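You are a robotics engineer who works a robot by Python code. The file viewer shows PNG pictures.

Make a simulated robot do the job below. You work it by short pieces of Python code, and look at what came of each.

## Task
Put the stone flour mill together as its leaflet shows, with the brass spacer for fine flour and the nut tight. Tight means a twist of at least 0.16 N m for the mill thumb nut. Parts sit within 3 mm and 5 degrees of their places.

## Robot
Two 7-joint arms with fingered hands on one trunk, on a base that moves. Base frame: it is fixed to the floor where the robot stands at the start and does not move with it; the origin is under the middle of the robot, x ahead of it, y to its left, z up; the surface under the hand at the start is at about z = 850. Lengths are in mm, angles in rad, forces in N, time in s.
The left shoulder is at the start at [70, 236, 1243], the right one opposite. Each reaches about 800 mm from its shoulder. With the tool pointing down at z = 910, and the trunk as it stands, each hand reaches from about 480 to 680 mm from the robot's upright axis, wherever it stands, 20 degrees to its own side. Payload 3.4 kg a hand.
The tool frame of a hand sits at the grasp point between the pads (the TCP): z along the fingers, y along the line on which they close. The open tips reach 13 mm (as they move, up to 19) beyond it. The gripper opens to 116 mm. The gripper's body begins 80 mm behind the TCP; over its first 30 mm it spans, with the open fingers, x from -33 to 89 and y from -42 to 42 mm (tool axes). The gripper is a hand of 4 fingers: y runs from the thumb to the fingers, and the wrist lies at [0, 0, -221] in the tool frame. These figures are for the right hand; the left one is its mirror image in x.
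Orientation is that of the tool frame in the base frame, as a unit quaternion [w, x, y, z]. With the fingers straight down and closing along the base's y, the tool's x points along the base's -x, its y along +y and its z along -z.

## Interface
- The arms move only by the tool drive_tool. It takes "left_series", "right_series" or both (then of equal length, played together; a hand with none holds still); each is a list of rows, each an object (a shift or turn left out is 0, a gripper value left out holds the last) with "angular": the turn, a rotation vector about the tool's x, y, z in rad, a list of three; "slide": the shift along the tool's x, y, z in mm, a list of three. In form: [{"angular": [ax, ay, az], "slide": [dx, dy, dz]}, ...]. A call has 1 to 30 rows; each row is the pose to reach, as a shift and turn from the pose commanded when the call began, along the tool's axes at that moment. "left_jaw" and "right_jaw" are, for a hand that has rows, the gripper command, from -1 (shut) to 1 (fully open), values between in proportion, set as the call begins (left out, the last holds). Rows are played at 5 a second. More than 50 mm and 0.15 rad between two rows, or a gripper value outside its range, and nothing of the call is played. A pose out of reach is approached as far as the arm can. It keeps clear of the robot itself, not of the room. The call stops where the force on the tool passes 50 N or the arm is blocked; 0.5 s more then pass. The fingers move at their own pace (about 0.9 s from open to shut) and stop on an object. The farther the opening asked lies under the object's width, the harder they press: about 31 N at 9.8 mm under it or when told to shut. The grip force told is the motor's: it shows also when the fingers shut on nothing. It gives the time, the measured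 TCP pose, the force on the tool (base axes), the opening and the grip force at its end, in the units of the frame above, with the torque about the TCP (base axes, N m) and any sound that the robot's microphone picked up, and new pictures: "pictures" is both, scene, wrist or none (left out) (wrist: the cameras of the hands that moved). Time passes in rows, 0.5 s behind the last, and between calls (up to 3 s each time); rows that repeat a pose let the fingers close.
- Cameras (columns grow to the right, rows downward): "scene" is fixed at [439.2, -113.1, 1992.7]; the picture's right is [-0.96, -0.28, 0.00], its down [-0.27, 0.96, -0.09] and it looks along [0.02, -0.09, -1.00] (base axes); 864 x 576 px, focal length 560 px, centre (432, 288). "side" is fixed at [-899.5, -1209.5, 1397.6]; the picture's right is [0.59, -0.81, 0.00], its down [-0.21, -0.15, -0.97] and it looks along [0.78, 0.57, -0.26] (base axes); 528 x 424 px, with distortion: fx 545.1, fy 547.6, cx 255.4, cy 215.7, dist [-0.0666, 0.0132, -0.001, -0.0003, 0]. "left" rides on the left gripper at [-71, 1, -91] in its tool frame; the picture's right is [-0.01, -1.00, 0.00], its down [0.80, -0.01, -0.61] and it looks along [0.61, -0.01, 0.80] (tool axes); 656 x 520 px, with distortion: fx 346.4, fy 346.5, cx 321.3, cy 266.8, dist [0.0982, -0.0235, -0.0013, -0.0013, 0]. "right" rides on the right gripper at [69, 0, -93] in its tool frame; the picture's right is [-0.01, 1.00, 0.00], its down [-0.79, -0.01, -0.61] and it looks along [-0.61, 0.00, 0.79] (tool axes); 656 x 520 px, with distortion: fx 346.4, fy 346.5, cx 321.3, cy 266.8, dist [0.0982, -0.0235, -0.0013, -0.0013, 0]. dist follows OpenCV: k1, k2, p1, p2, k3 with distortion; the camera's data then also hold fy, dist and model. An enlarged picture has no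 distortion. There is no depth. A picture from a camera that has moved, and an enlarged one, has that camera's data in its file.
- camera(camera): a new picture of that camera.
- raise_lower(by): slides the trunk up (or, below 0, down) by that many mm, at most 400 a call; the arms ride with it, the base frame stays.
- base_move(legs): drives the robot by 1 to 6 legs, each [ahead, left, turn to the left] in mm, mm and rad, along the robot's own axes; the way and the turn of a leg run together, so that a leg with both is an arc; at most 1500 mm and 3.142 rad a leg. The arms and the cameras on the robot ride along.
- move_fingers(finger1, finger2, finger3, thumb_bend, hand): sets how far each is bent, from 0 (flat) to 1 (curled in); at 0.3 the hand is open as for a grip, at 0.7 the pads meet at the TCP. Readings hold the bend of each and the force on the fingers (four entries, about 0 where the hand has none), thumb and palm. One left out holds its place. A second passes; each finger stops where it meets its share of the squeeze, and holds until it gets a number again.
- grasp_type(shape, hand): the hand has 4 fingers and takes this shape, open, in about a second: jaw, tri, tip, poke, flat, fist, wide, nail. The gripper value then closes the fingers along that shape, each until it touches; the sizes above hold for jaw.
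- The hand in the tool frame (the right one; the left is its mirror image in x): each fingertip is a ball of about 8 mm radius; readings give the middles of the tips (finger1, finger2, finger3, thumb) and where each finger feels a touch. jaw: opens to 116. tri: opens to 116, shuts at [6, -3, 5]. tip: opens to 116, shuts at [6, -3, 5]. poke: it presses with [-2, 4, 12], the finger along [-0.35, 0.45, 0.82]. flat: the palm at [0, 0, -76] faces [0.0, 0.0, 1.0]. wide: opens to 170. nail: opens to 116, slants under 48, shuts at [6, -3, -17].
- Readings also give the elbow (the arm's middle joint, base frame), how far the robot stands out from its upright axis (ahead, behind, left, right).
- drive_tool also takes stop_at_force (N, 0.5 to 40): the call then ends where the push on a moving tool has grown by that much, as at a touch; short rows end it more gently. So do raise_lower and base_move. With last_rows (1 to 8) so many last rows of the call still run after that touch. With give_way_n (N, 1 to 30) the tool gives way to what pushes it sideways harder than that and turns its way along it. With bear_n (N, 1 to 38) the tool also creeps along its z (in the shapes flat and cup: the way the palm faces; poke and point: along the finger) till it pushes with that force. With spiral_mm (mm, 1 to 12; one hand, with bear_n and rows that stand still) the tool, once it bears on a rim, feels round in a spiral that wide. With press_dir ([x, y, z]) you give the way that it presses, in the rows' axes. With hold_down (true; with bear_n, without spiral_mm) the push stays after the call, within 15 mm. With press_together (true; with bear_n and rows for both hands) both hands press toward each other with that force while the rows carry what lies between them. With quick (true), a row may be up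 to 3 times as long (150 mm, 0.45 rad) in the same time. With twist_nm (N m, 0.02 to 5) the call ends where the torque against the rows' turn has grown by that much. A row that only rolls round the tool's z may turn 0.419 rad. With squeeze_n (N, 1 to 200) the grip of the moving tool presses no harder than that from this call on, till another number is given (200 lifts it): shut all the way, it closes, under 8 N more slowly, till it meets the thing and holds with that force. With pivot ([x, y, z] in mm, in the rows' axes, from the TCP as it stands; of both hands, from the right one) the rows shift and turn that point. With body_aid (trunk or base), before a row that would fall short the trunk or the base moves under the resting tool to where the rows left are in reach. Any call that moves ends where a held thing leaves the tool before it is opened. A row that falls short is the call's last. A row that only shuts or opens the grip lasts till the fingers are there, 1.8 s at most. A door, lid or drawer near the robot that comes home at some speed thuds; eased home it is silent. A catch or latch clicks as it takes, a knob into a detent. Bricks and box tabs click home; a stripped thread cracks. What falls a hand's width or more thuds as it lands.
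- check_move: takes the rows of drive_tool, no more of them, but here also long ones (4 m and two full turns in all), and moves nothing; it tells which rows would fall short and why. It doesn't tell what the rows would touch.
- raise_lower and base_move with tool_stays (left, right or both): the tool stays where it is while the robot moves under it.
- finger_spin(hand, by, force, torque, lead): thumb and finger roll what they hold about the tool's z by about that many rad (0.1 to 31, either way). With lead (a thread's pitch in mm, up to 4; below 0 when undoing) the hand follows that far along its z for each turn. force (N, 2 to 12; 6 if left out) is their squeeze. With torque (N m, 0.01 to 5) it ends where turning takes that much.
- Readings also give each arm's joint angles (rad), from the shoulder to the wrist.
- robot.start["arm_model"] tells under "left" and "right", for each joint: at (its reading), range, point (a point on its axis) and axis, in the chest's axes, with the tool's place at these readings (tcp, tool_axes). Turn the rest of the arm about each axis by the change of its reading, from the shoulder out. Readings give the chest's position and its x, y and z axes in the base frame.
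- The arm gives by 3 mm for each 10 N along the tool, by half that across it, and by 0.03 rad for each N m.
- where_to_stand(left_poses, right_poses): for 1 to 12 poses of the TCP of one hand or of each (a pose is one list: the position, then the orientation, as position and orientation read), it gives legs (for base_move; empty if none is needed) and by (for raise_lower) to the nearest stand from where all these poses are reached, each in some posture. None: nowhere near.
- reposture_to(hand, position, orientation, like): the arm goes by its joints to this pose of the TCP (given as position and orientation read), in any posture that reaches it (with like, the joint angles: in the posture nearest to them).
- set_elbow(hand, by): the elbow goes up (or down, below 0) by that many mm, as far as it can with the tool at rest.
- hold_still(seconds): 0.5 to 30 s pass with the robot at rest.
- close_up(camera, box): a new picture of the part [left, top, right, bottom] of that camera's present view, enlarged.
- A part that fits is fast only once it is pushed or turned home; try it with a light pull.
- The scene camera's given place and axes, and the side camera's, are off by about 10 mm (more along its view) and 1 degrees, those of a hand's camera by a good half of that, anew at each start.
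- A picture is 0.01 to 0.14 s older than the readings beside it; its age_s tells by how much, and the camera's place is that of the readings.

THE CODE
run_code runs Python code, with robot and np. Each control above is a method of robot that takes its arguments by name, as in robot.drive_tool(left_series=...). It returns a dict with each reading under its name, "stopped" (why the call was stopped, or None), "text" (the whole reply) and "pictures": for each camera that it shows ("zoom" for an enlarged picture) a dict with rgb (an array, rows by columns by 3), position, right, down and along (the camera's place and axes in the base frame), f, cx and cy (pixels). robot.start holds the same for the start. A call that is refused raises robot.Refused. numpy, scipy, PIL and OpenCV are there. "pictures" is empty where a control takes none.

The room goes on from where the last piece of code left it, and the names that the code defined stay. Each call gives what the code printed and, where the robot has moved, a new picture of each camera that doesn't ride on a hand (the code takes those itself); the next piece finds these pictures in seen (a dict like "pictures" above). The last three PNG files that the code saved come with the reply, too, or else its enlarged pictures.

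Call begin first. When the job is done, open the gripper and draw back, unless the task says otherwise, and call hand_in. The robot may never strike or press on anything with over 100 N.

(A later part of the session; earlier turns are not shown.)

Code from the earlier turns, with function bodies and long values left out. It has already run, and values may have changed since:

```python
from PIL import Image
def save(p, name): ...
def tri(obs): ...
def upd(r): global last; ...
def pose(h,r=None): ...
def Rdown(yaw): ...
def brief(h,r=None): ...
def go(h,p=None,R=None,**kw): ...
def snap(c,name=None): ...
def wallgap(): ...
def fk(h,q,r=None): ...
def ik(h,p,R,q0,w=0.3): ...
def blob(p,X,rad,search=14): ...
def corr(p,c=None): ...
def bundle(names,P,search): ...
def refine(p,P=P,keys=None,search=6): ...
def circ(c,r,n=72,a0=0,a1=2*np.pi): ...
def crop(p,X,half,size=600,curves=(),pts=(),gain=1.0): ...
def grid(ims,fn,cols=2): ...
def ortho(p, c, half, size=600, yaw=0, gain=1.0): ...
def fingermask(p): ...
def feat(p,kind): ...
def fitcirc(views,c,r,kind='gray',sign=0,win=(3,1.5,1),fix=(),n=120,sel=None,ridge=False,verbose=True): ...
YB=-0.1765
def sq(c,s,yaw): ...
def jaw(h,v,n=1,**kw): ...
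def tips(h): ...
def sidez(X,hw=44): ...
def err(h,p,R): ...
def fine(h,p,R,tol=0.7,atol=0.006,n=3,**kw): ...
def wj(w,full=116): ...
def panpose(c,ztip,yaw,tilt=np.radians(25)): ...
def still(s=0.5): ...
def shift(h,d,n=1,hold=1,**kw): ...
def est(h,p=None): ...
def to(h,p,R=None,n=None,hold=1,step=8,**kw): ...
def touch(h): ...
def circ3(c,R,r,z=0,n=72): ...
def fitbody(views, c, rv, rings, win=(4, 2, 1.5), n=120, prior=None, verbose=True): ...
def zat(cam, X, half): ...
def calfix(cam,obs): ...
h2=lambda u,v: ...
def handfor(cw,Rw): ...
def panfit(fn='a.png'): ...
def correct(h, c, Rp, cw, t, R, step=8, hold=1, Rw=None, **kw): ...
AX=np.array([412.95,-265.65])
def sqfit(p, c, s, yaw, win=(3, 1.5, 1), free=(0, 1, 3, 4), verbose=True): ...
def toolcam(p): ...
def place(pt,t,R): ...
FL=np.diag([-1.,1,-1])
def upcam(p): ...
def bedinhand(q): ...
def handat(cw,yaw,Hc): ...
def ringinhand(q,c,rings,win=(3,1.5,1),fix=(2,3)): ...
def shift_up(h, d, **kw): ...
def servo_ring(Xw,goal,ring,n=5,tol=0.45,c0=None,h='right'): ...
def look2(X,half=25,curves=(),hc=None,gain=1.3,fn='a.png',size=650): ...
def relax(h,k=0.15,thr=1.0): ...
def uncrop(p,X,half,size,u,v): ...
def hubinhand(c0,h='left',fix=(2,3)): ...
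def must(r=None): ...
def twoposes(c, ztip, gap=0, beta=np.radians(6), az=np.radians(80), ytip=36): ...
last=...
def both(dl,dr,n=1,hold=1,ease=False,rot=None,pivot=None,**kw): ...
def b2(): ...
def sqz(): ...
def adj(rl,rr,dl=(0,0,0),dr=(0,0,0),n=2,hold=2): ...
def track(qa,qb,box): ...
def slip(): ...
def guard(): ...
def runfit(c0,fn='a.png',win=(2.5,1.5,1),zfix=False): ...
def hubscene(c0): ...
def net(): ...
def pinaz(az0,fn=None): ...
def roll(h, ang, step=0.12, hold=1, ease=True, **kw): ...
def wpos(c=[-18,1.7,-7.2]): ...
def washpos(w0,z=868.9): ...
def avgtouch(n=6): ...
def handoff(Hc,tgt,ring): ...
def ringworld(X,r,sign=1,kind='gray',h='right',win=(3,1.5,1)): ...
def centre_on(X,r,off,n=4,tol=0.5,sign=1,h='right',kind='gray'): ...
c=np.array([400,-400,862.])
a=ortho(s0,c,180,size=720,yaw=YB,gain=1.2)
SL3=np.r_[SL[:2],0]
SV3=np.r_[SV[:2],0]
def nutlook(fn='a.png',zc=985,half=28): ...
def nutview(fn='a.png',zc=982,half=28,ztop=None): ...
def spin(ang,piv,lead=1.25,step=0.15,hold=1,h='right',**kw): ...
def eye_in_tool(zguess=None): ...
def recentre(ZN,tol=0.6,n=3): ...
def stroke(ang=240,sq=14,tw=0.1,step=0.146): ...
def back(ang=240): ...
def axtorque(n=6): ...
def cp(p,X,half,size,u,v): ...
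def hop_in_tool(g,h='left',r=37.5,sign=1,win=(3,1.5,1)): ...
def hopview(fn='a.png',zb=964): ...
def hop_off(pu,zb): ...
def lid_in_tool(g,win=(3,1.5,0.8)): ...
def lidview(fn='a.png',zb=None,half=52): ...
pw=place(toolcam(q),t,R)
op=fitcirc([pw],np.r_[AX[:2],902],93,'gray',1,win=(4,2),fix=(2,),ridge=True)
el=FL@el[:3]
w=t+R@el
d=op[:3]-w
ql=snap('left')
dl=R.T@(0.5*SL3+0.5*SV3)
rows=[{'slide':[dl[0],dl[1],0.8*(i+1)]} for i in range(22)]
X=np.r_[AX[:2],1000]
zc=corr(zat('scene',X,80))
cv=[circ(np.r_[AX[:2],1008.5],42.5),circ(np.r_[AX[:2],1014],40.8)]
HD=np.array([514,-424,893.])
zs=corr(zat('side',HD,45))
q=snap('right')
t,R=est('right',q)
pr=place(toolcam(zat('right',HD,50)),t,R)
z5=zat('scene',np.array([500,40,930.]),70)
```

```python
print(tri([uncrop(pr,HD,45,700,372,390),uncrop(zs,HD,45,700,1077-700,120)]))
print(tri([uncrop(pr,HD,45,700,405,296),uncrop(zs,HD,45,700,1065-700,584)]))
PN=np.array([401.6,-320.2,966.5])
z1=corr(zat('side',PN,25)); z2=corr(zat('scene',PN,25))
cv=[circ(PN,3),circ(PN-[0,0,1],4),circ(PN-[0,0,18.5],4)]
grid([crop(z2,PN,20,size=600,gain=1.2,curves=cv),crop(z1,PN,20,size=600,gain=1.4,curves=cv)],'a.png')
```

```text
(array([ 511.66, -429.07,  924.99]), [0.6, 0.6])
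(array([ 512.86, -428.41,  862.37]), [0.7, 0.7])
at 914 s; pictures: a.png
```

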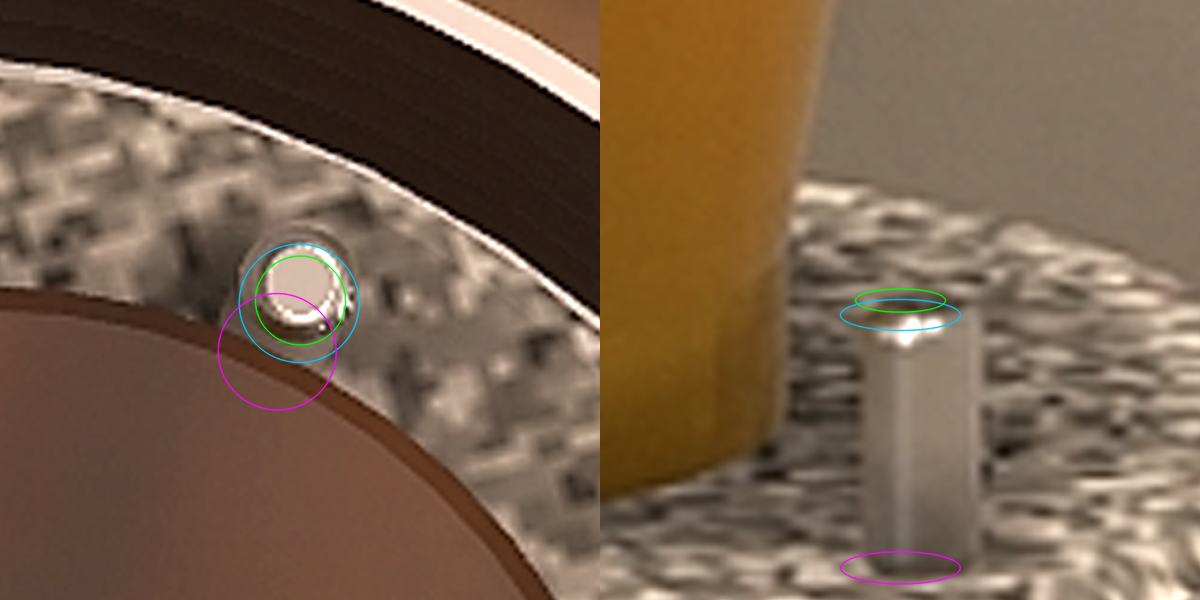

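```python
PN=np.array([402.0,-321.4,966.]); HD=np.array([512.2,-428.7,925.]); RD=Rdown(np.radians(79))
HPo=np.array([-19.0,0,0])
jaw('right',wj(44),n=2)
tgt=HD-RD@HPo
go('right',np.r_[tgt[:2],975],RD,step=10); must()
to('right',np.r_[tgt[:2],945],RD,step=6,stop_at_force=4); must(); brief('right')
PROF=[(0,10.2),(20,10.3),(40,11.3),(52,11.8),(57,11.6)]
def hcurves(cb,Rm=np.eye(3)):
    return [circ(np.array(cb)+Rm@np.array([0,0,z]),r) for z,r in (PROF[0],PROF[2],PROF[4])]
q=snap('right'); t,R=est('right',q); pr=place(toolcam(zat('right',HD-[0,0,20],60)),t,R); print(t)
zs=corr(zat('side',HD,60))
grid([crop(pr,HD-[0,0,25],45,size=700,gain=1.4,curves=hcurves(np.r_[HD[:2],862])),crop(zs,HD-[0,0,10],60,size=700,gain=1.5,curves=hcurves(np.r_[HD[:2],862]))],'a.png')
```

```text
right t 919.9 p [ 508.6 -447.9  946.3] yaw 78.9 z [0.003, 0.003, -1.0] F [0.2, 0.4, 0.0] T [0.0, 0.0, 0.01] w 45.1 gf 0.1 stop None
[ 508.79 -447.81  946.28]
at 920 s; pictures: scene, side, a.png
```

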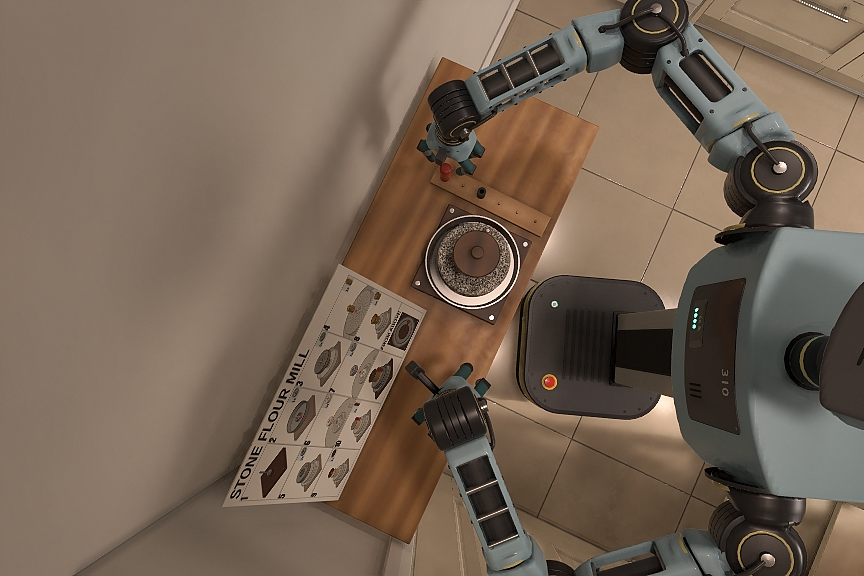

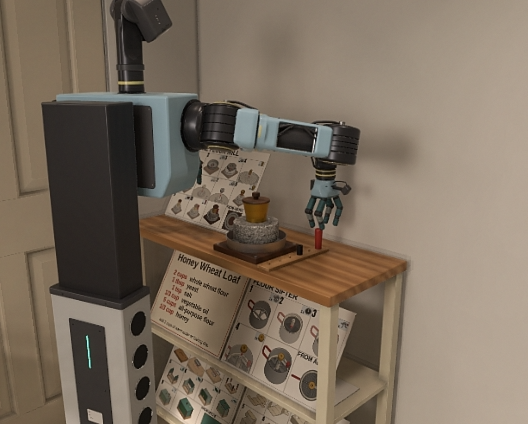

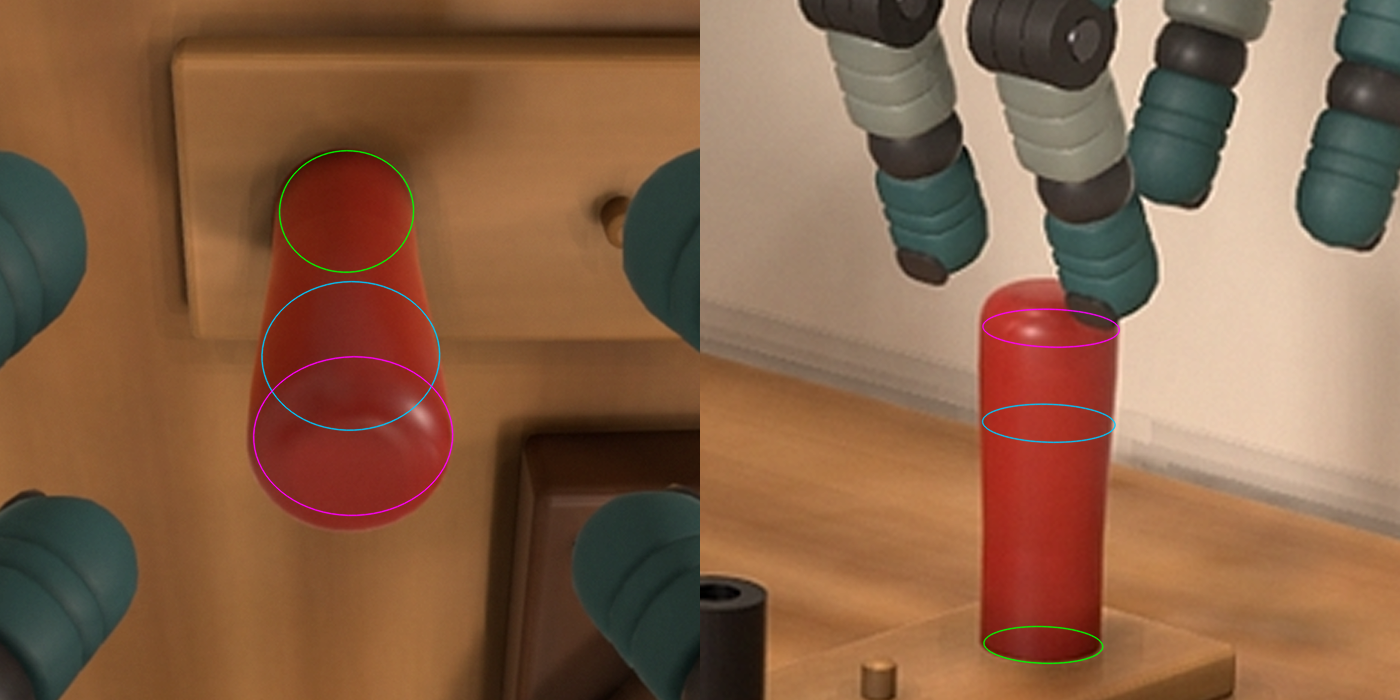

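```python
rows=[{'slide':[-0.3,-0.1,29.5*(i+1)/8]} for i in range(8)]
upd(robot.drive_tool(right_series=rows+[rows[-1]],stop_at_force=3)); must(); touch('right'); brief('right')
def handle_view(g,fn='a.png',Xs=None,half=50,extra=(),extra_s=()):
    q=snap('right'); t,R=est('right',q); g=np.array(g,float)
    pu=upcam(zat('right',t+R@(g-[0,0,25]),55)); Xs=t+R@(g-[0,0,30]) if Xs is None else Xs
    zs=corr(zat('side',Xs,half))
    grid([crop(pu,FL@(g-[0,0,25]),40,size=700,gain=1.4,curves=hcurves(FL@g)+list(extra)),crop(zs,Xs,half,size=700,gain=1.5,curves=list(extra_s))],fn)
    return t,R,pu,zs
t,R,pu,zs=handle_view([-19,0,55.5]); print(t,R.T@(np.r_[HD[:2],862]-t))
```

```text
ff [0.0, 0.0, 0.1, 0.0, 0.0, 0.1] tips [[18.8, 30.2, 3.9], [-18.8, 29.5, 5.1], [-19.0, -30.2, 5.4], [19.1, -31.3, 3.6]]
right t 922.0 p [ 509.2 -446.6  915.2] yaw 78.9 z [0.003, 0.003, -1.0] F [-0.2, 0.3, -0.2] T [0.05, 0.01, 0.0] w 45.1 gf 0.1 stop None
[ 508.95 -446.67  915.21] [-18.03   0.33  53.28]
at 922 s; pictures: scene, side, a.png
```

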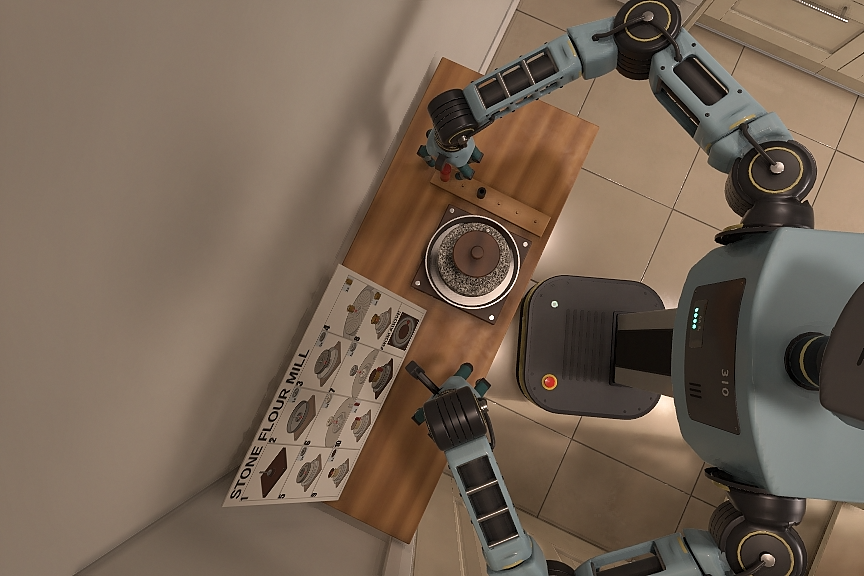

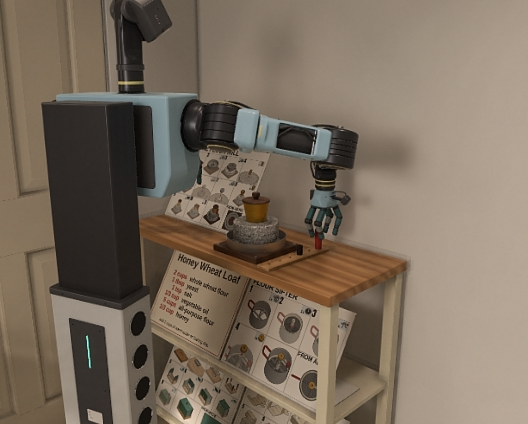

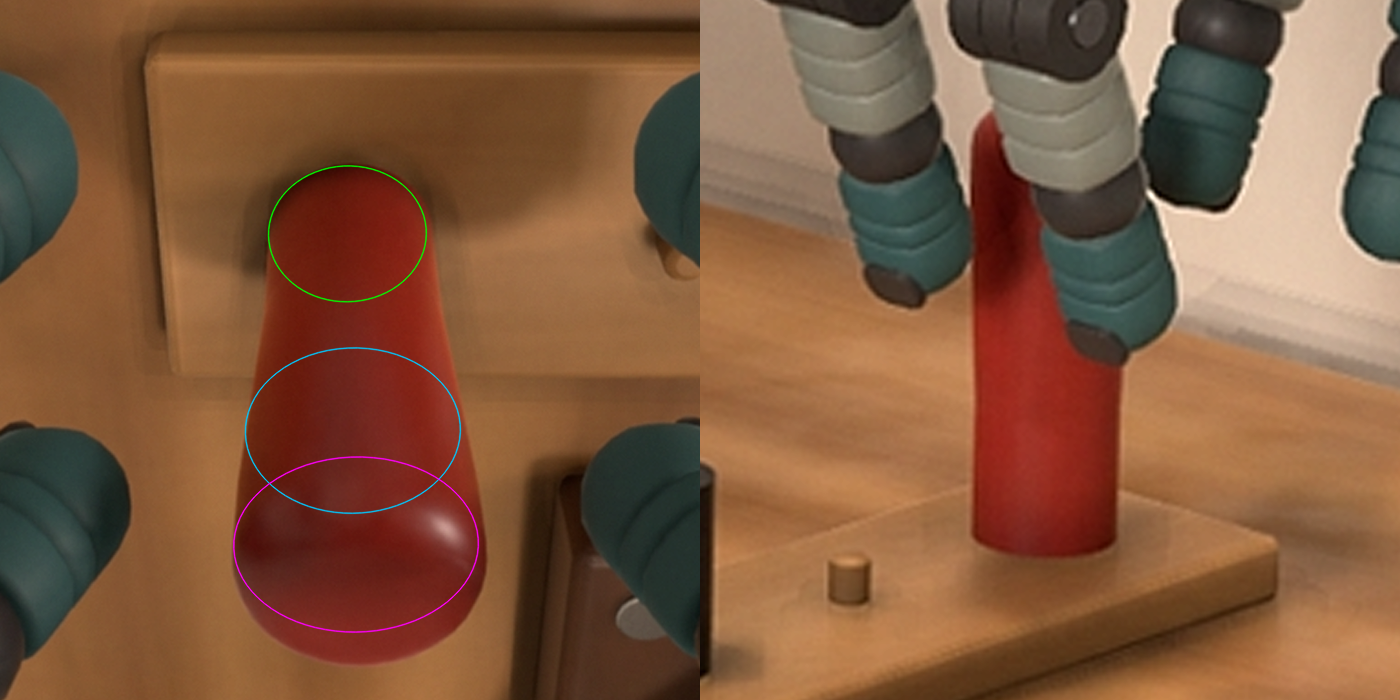

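```python
jaw('right',wj(28),n=2,squeeze_n=13); touch('right')
jaw('right',wj(16),n=6,squeeze_n=13); touch('right'); brief('right')
shift('right',[0,0,4],n=4,hold=1,stop_at_force=5); touch('right'); brief('right'); must()
shift('right',[0,0,12],n=5,hold=2,stop_at_force=5); touch('right'); brief('right'); must(); print(last.get('right_mean force'))
t,R,pu,zs=handle_view([-19,0,55.5])
```

```text
ff [0.0, 0.0, 0.0, 0.1, 0.0, 0.0] tips [[18.9, 21.9, 5.6], [-19.1, 24.1, 4.6], [-19.2, -23.6, 4.8], [18.5, -22.1, 4.5]]
   ff [0.0, 3.4, 3.4, 0.1, 0.0, 0.1] tips [[19.0, 16.0, 4.9], [-19.4, 19.0, 4.7], [-18.8, -17.9, 4.9], [19.0, -16.9, 4.8]]
    right_touch [None, [-19.9, 11.9, 5.6], [-19.3, -11.5, 5.7], None]
right t 925.4 p [ 509.2 -446.6  915.2] yaw 78.9 z [0.003, 0.003, -1.0] F [-0.5, -0.1, -0.4] T [0.0, 0.02, -0.03] w 16.7 gf 0.0 stop None
   ff [0.0, 5.1, 5.1, 0.0, 0.1, 0.0] tips [[19.0, 16.0, 4.9], [-19.4, 19.0, 4.7], [-18.8, -17.9, 4.9], [19.0, -16.9, 4.8]]
    right_touch [None, [-19.0, 11.7, 5.2], [-18.7, -12.5, 5.9], None]
right t 926.8 p [ 510.8 -447.3  920. ] yaw 78.9 z [0.003, 0.003, -1.0] F [-0.2, -1.0, -0.6] T [-0.03, 0.01, -0.01] w 16.6 gf 0.0 stop None
   ff [0.0, 7.7, 7.5, 0.0, 0.0, 0.0] tips [[19.0, 16.0, 4.9], [-19.4, 19.0, 4.7], [-18.7, -16.6, 4.9], [19.0, -16.9, 4.8]]
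    right_touch [None, [-19.2, 12.4, 5.5], [-19.0, -11.9, 4.8], None]
right t 928.6 p [ 511.4 -448.2  931.8] yaw 78.9 z [0.003, 0.003, -1.0] F [-0.1, 0.6, -0.8] T [0.02, 0.0, 0.01] w 16.6 gf 0.1 stop None
[-0.32, 0.34, 0.06]
at 929 s; pictures: scene, side, a.png
```

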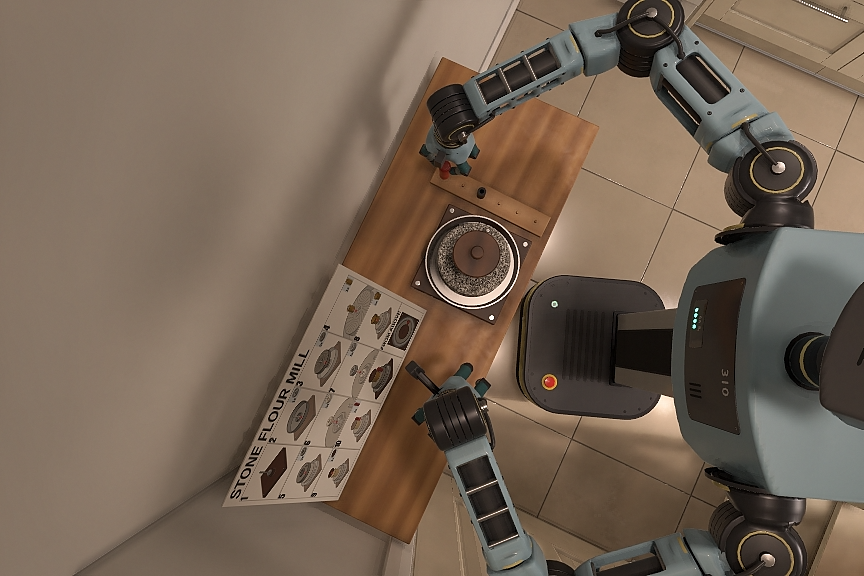

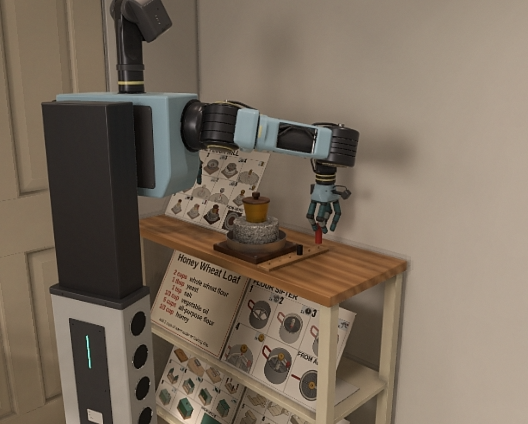

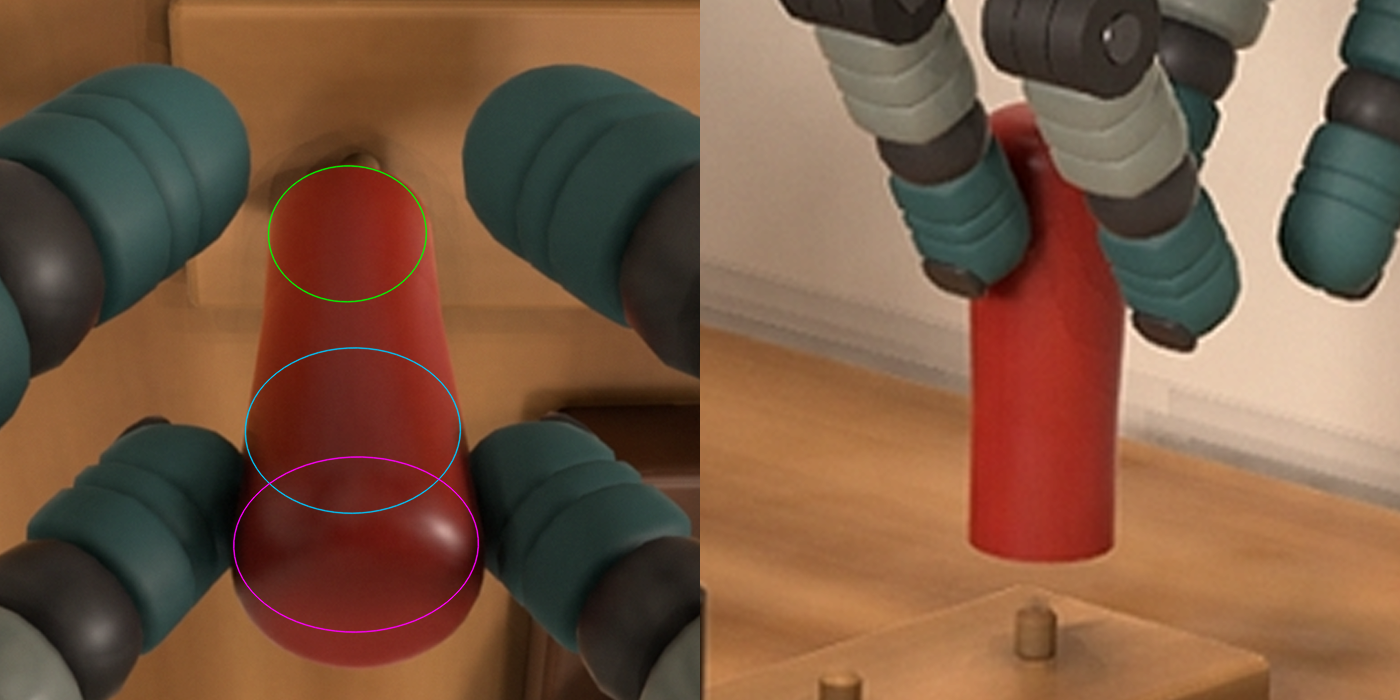

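```python
OUT=np.r_[(PN[:2]-AX[:2])/np.linalg.norm(PN[:2]-AX[:2]),0]
HB=np.array([-18.9,0.2,55.3])
shift('right',[0,0,100],n=12,hold=0,stop_at_force=5); must()
tg=PN-RD@np.r_[HB[:2],0]
go('right',np.r_[(tg+OUT*35)[:2],1032],RD,step=10); must(); touch('right')
to('right',np.r_[(tg+OUT*8)[:2],1028],RD,step=5,stop_at_force=3); must(); brief('right')
def pin_view(fn='a.png',zb=None):
    q=snap('right'); t,R=est('right',q)
    pw=place(toolcam(zat('right',PN,40)),t,R); w=t+R@HB
    X=np.r_[PN[:2],975]
    zs=corr(zat('side',X,28))
    cvs=[circ(PN-[0,0,1],4),circ(np.r_[PN[:2],948],4)]
    cv2_=cvs+([circ(np.r_[PN[:2],zb],10.2)] if zb else [])
    grid([crop(pw,PN,24,size=700,gain=1.4,curves=[circ(PN-[0,0,2.3],4),circ(np.r_[PN[:2],946.7],4),circ(w,10.2)]),crop(zs,X,30,size=700,gain=1.5,curves=cv2_)],fn)
    print('handle foot',w,'-pin: out %.2f tang %.2f'%((w-PN)@OUT,(w-PN)@np.cross([0,0,1],OUT)))
    return t,R,pw,zs
t,R,pw,zs=pin_view(zb=974)
```

```text
ff [0.0, 12.7, 12.6, 0.0, 0.1, 0.0] tips [[19.0, 16.0, 4.9], [-19.1, 17.2, 5.2], [-18.7, -16.6, 4.9], [19.0, -16.9, 4.8]]
    right_touch [None, [-19.2, 13.2, 4.5], [-18.4, -11.9, 4.9], None]
right t 939.5 p [ 397.2 -347.8 1027. ] yaw 79.0 z [-0.003, 0.0, -1.0] F [-0.7, 0.1, -0.3] T [-0.03, -0.01, -0.04] w 16.6 gf 0.0 stop None
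handle foot [ 399.53 -328.47  972.41] -pin: out 7.42 tang -1.06
at 939 s; pictures: scene, side, a.png
```

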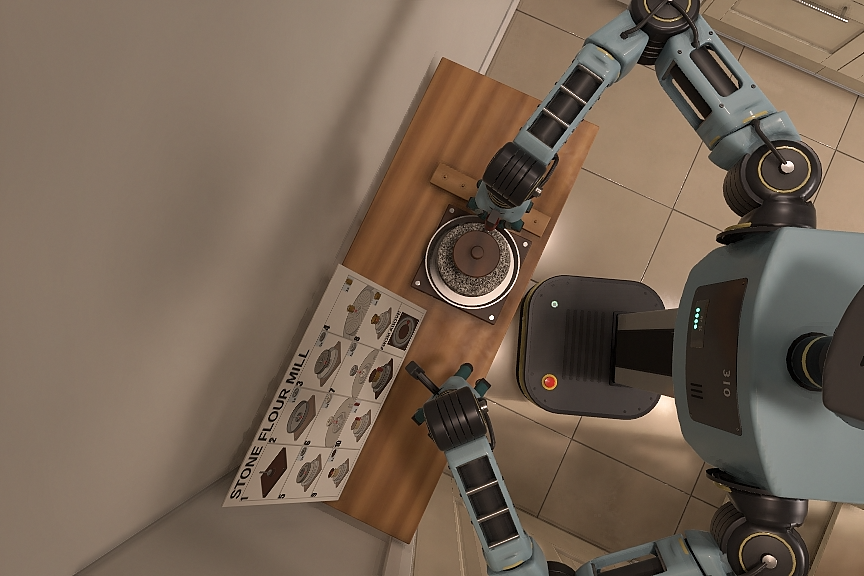

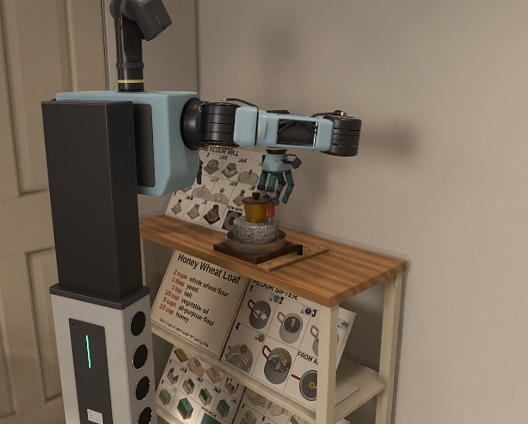

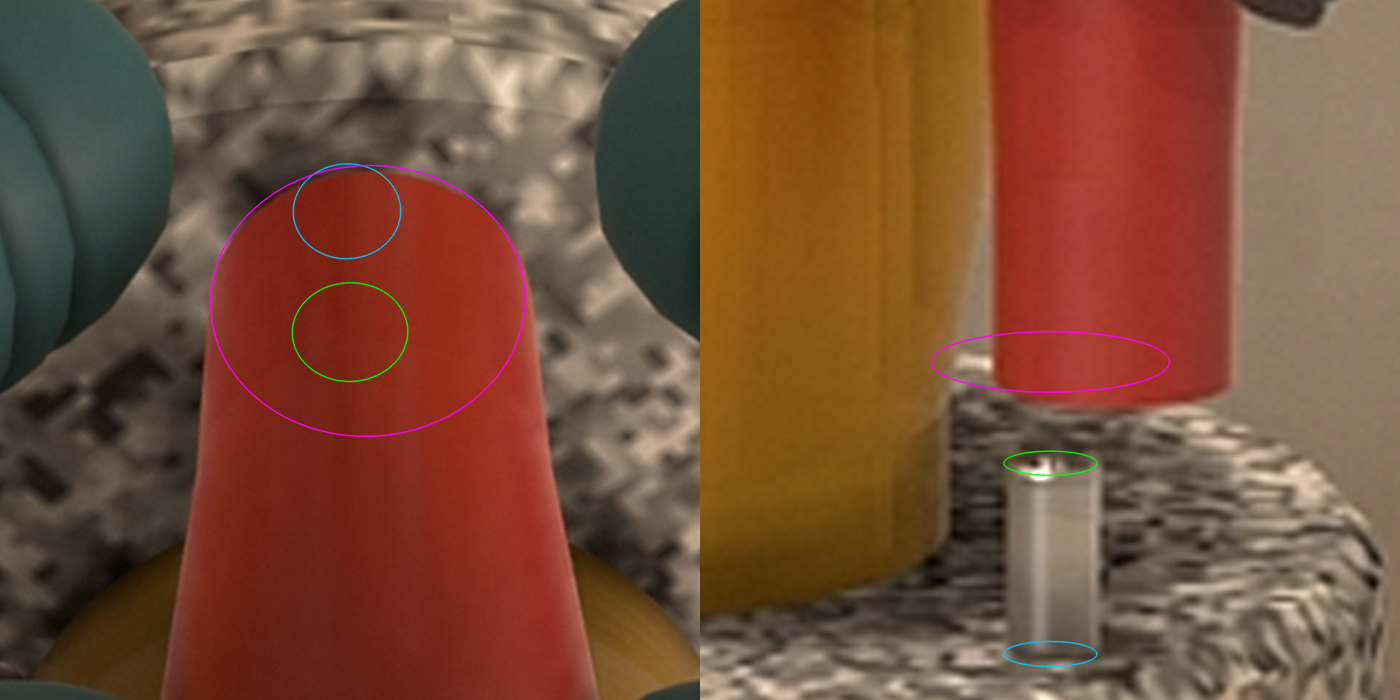

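```python
TG=np.cross([0,0,1],OUT)
shift('right',-7.2*OUT+1.1*TG+[0,0,-2],n=5,hold=1,stop_at_force=2.5); must(); brief('right')
t,R,pw,zs=pin_view(zb=972)
```

```text
right t 940.9 p [ 400.1 -340.3 1025.7] yaw 79.0 z [-0.003, 0.0, -1.0] F [-0.3, 0.0, 0.1] T [0.01, 0.02, -0.02] w 16.5 gf 0.0 stop None
handle foot [ 403.24 -321.28  970.57] -pin: out -0.36 tang 1.20
at 941 s; pictures: scene, side, a.png
```

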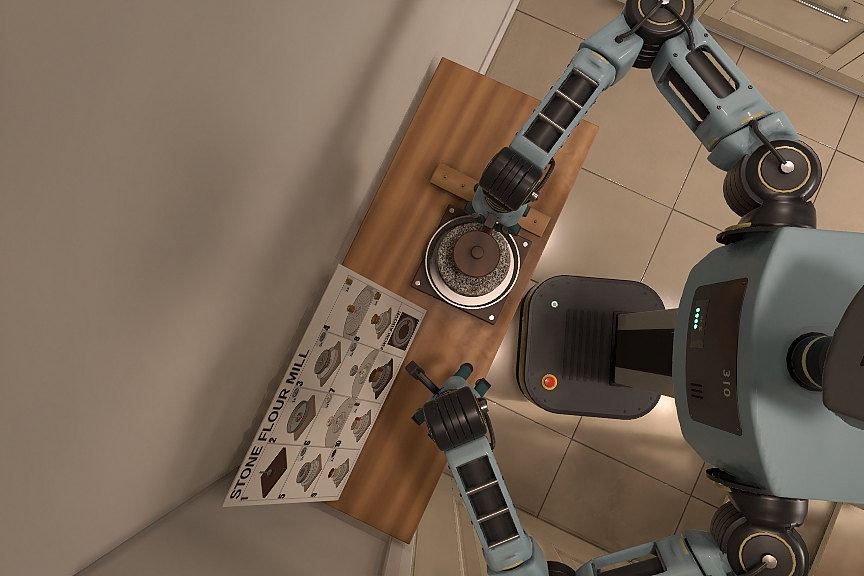

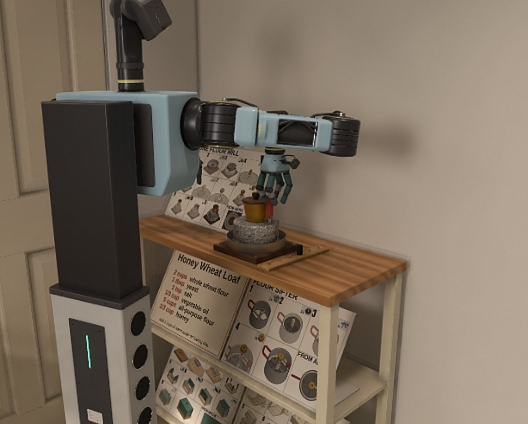

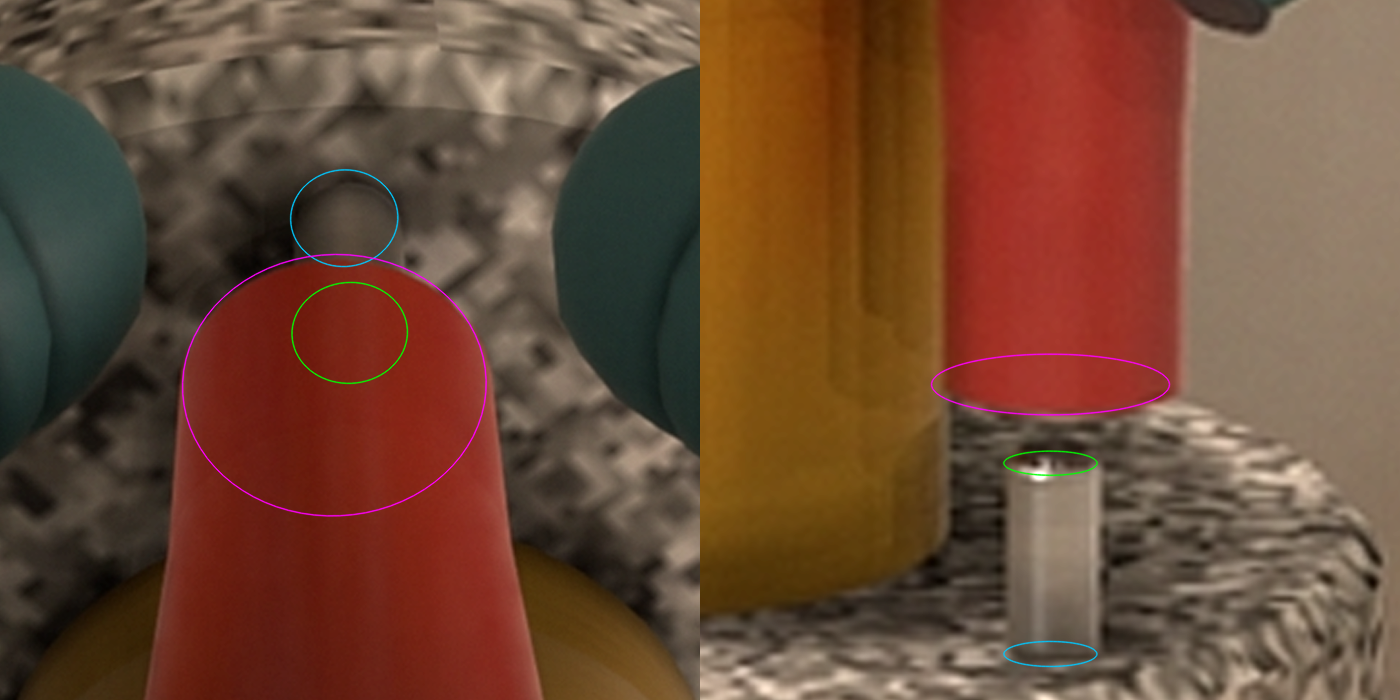

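```python
shift('right',0.3*OUT-1.35*TG+[0,0,-3],n=3,hold=1,stop_at_force=2.5); must(); brief('right')
t,R,pw,zs=pin_view(zb=968.7)
```

```text
right t 941.9 p [ 399.3 -340.1 1023.1] yaw 79.0 z [-0.003, 0.0, -1.0] F [0.7, -0.3, -0.5] T [-0.01, 0.01, 0.01] w 16.4 gf 0.2 stop None
handle foot [ 402.35 -320.99  967.77] -pin: out -0.47 tang 0.27
at 942 s; pictures: scene, side, a.png
```

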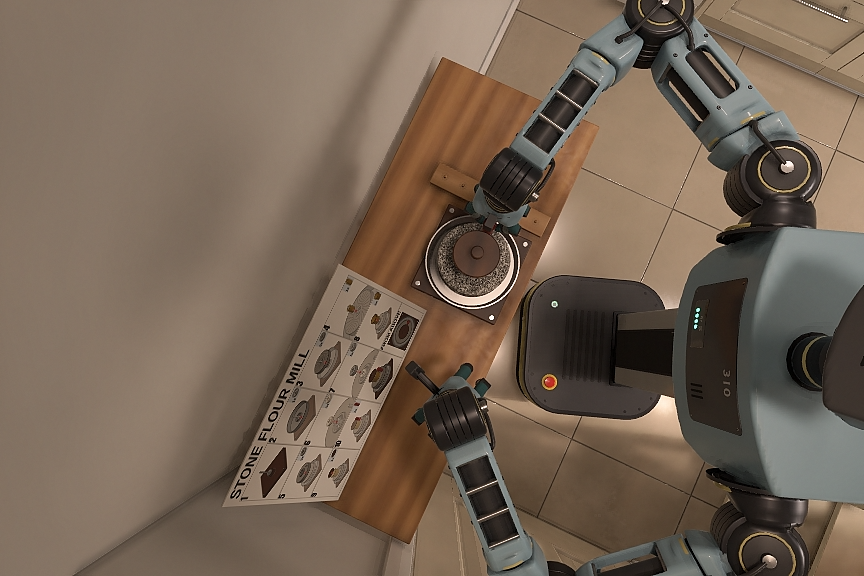

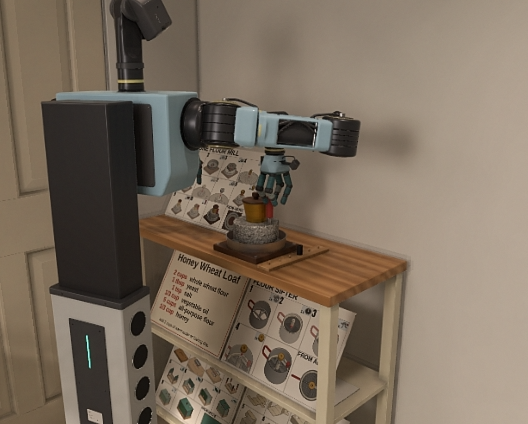

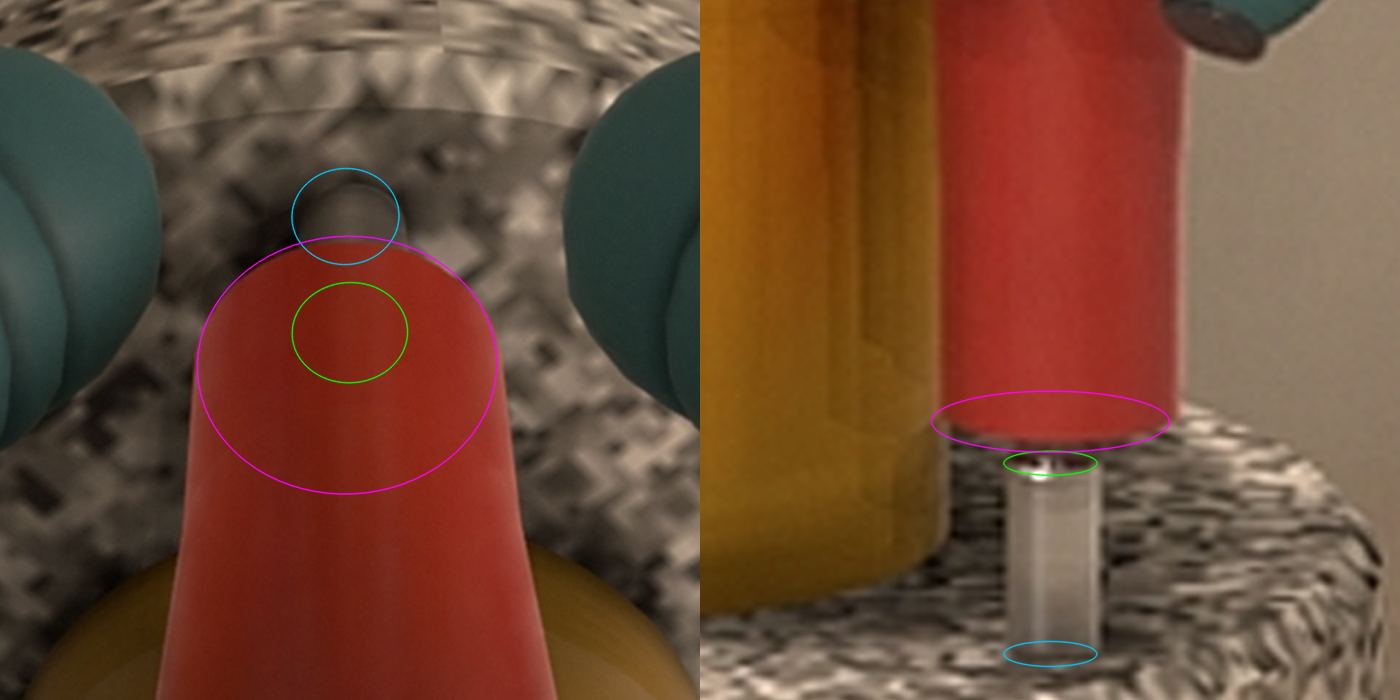

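```python
t,R=pose('right'); dl=R.T@(0.2*OUT-0.75*TG)
rows=[{'slide':[dl[0],dl[1],0.6*(i+1)]} for i in range(14)]
upd(robot.drive_tool(right_series=rows,stop_at_force=2.5)); brief('right'); touch('right')
t,R,pw,zs=pin_view(zb=961)
```

```text
right t 944.9 p [ 398.4 -341.4 1013.7] yaw 79.0 z [-0.003, 0.0, -1.0] F [0.1, 0.1, -1.0] T [-0.03, -0.01, 0.01] w 16.3 gf 0.1 stop None
   ff [0.1, 15.6, 15.5, 0.1, 0.0, 0.0] tips [[19.0, 16.0, 4.9], [-19.1, 17.2, 5.2], [-18.7, -16.6, 4.9], [19.0, -16.9, 4.8]]
    right_touch [None, [-19.2, 12.0, 4.7], [-18.9, -11.7, 5.3], None]
handle foot [ 401.28 -322.18  959.72] -pin: out 0.90 tang -0.56
at 945 s; pictures: scene, side, a.png
```

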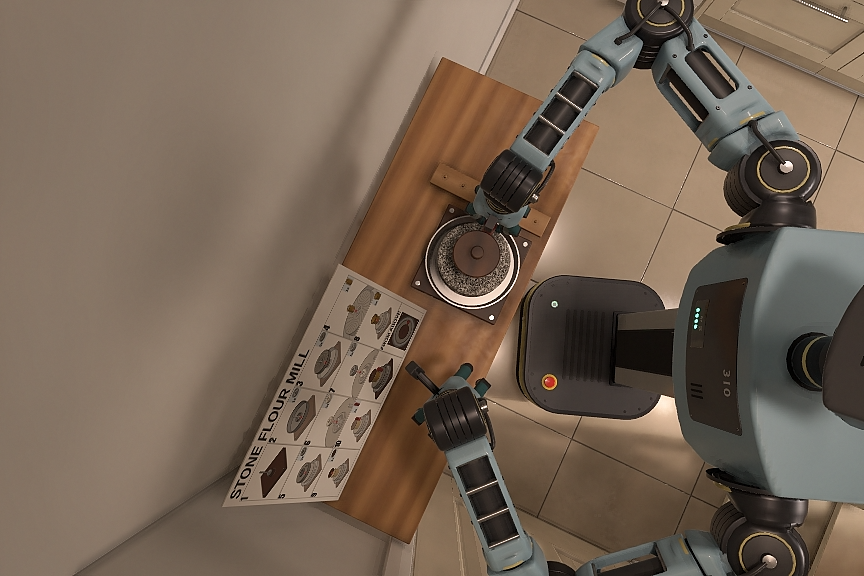

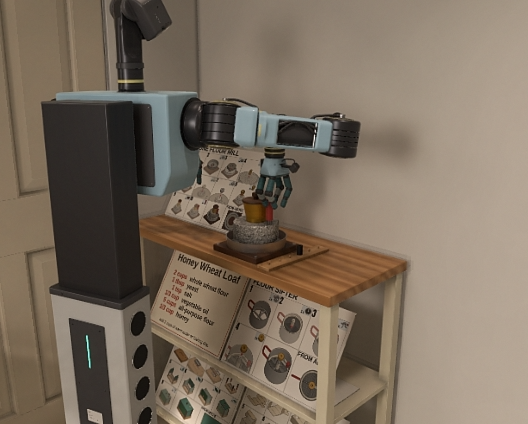

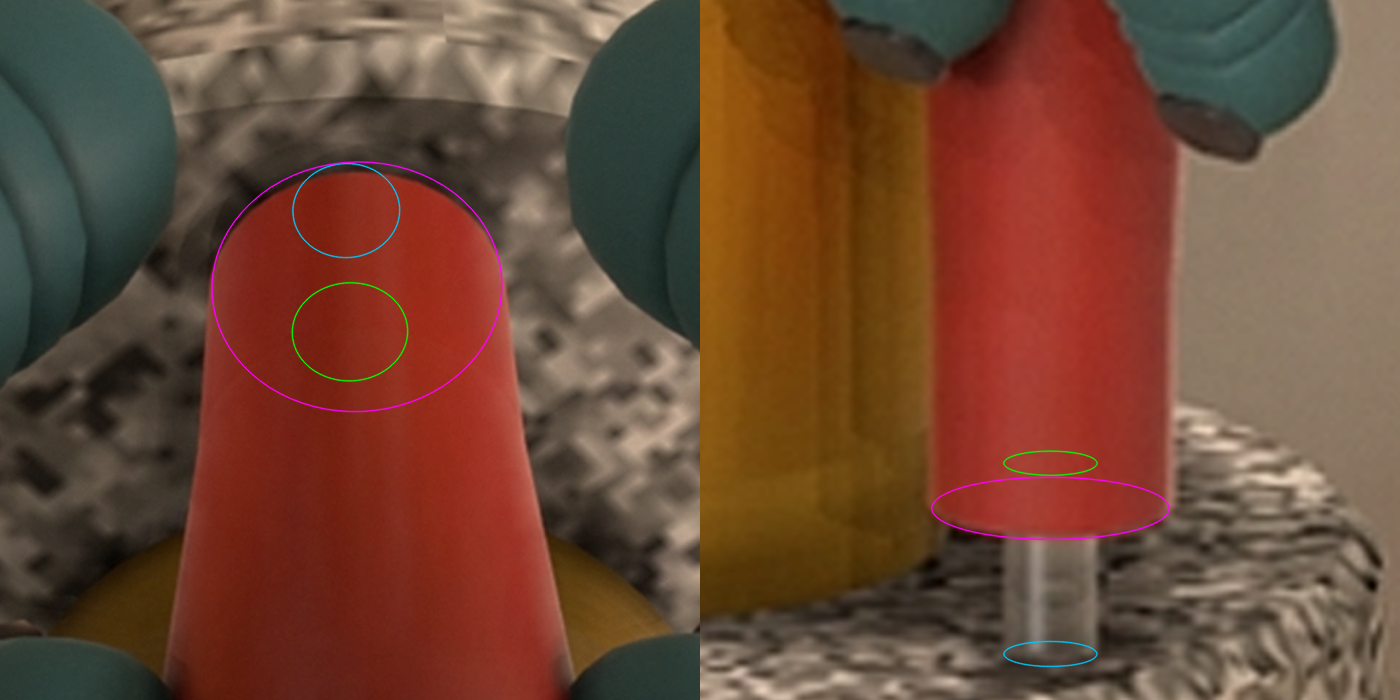

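```python
rows=[{'slide':[-0.2,0,0.8*(i+1)]} for i in range(22)]
upd(robot.drive_tool(right_series=rows,stop_at_force=5)); brief('right'); touch('right'); print([l for l in last['text'].split('\n') if 'sound' in l or 'click' in l])
still(0.6); print(last['right_mean force'])
t,R,pw,zs=pin_view(zb=948)
```

```text
right t 949.6 p [ 397.6 -341.7 1002.4] yaw 79.0 z [-0.003, 0.003, -1.0] F [-0.6, 0.2, 2.5] T [0.04, -0.04, 0.0] w 16.3 gf 0.0 stop stopped in row 21 (right hand): the force on the tool changed by as much as was asked; the commanded pose now lies on the row's line, as far along as the tool got
   ff [0.1, 17.4, 17.1, 0.0, 0.1, 0.0] tips [[19.0, 16.0, 4.9], [-19.1, 17.2, 5.2], [-18.7, -16.6, 4.9], [19.0, -16.9, 4.8]]
    right_touch [None, [-18.9, 11.9, 4.2], [-19.5, -12.1, 5.6], None]
[]
[-0.7, 0.9, 2.32]
handle foot [ 400.77 -321.86  946.63] -pin: out 0.69 tang -1.12
at 950 s; pictures: scene, side, a.png
```

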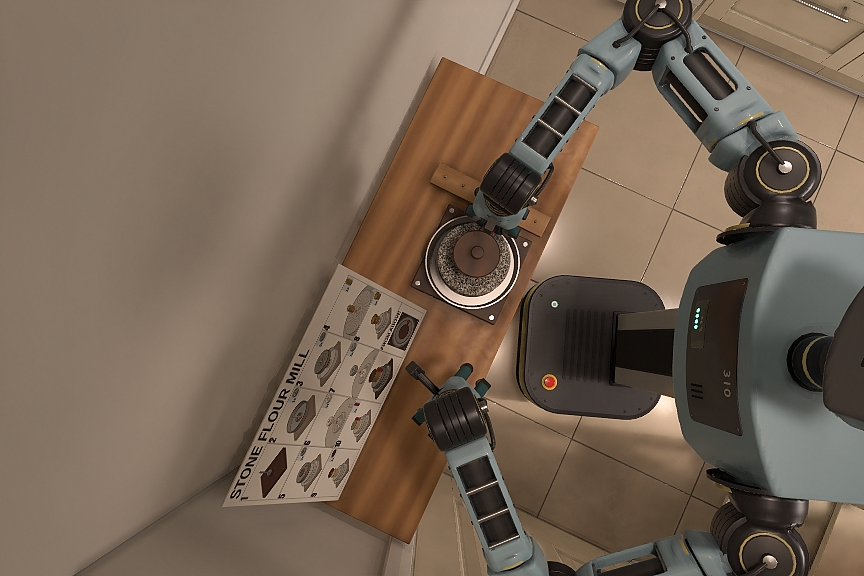

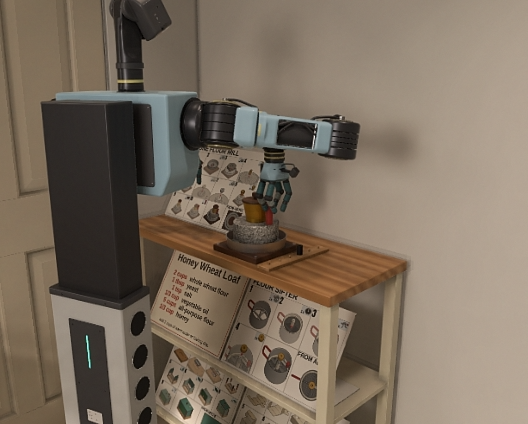

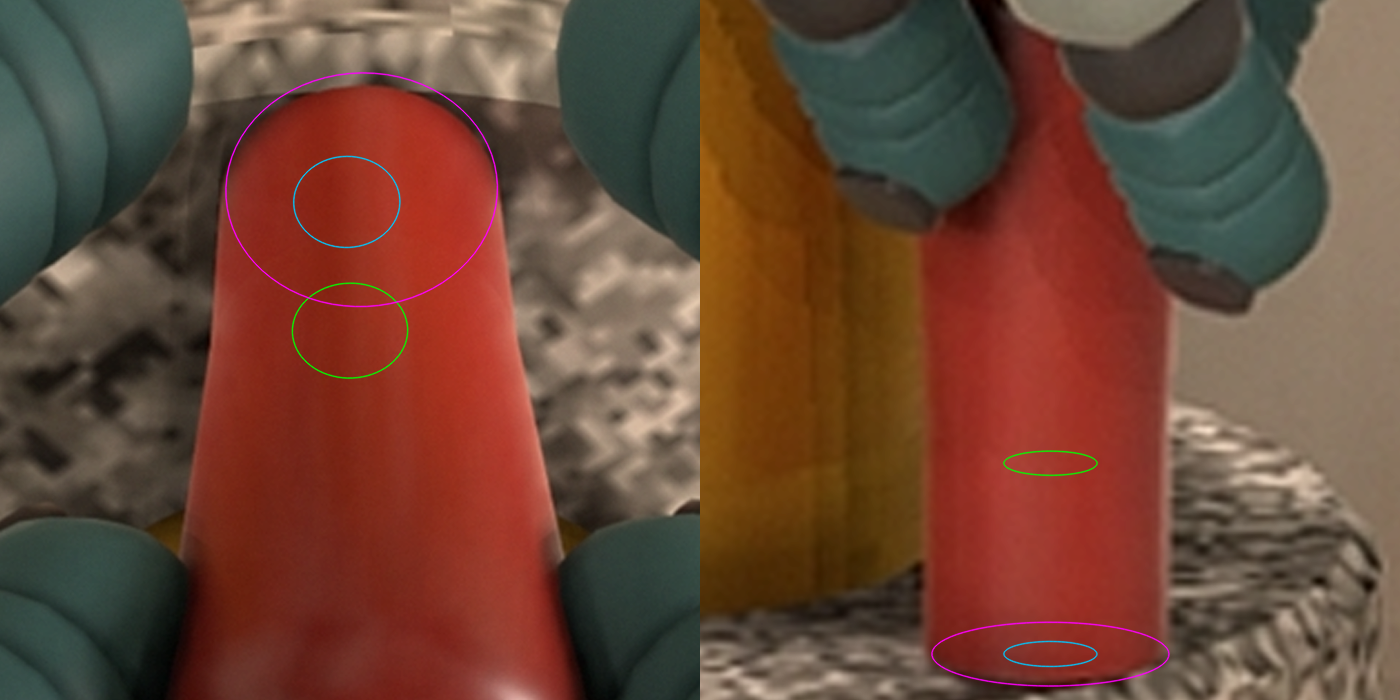

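```python
jaw('right',wj(38),n=3); touch('right')
shift('right',[0,0,45],n=8,hold=1,stop_at_force=3); must(); touch('right')
go('right',np.array([385,-450,1075.]),RD,step=10); must()
jaw('right',1,n=3,squeeze_n=200); jaw('left',1,n=3,squeeze_n=200)
still(2.0)
X=np.r_[AX[:2],950]
zs=corr(zat('side',X,115)); zc=corr(zat('scene',X,125))
grid([ortho(zc,np.r_[AX[:2],1008],125,size=720,yaw=YB,gain=1.4),crop(zs,X,115,size=720,gain=1.5)],'a.png')
q=snap('right'); t,R=est('right',q); pr=place(toolcam(zat('right',np.r_[PN[:2],975],70)),t,R)
Xh=np.r_[PN[:2],980]; zs2=corr(zat('side',Xh,50))
cv=hcurves(np.r_[PN[:2],948])
grid([crop(pr,Xh,70,size=700,gain=1.4),crop(zs2,Xh,55,size=700,gain=1.5,curves=cv+[circ(np.r_[AX[:2],1008.5],42.5),circ(np.r_[AX[:2],948],31)])],'b.png')
zs3=corr(zat('scene',np.array([400,-400,862.]),160))
grid([a,ortho(zs3,c,180,size=720,yaw=YB,gain=1.2)],'c.png')
```

```text
ff [0.0, 0.0, 0.0, 0.0, 0.0, 0.0] tips [[18.8, 27.0, 4.0], [-18.8, 24.0, 3.9], [-18.8, -24.2, 3.3], [18.4, -27.2, 5.0]]
   ff [0.0, 0.0, 0.0, 0.0, 0.0, 0.1] tips [[18.8, 27.0, 4.0], [-19.2, 27.4, 5.1], [-18.9, -27.0, 4.5], [18.4, -27.2, 5.0]]
at 963 s; pictures: scene, side, a.png, b.png, c.png
```

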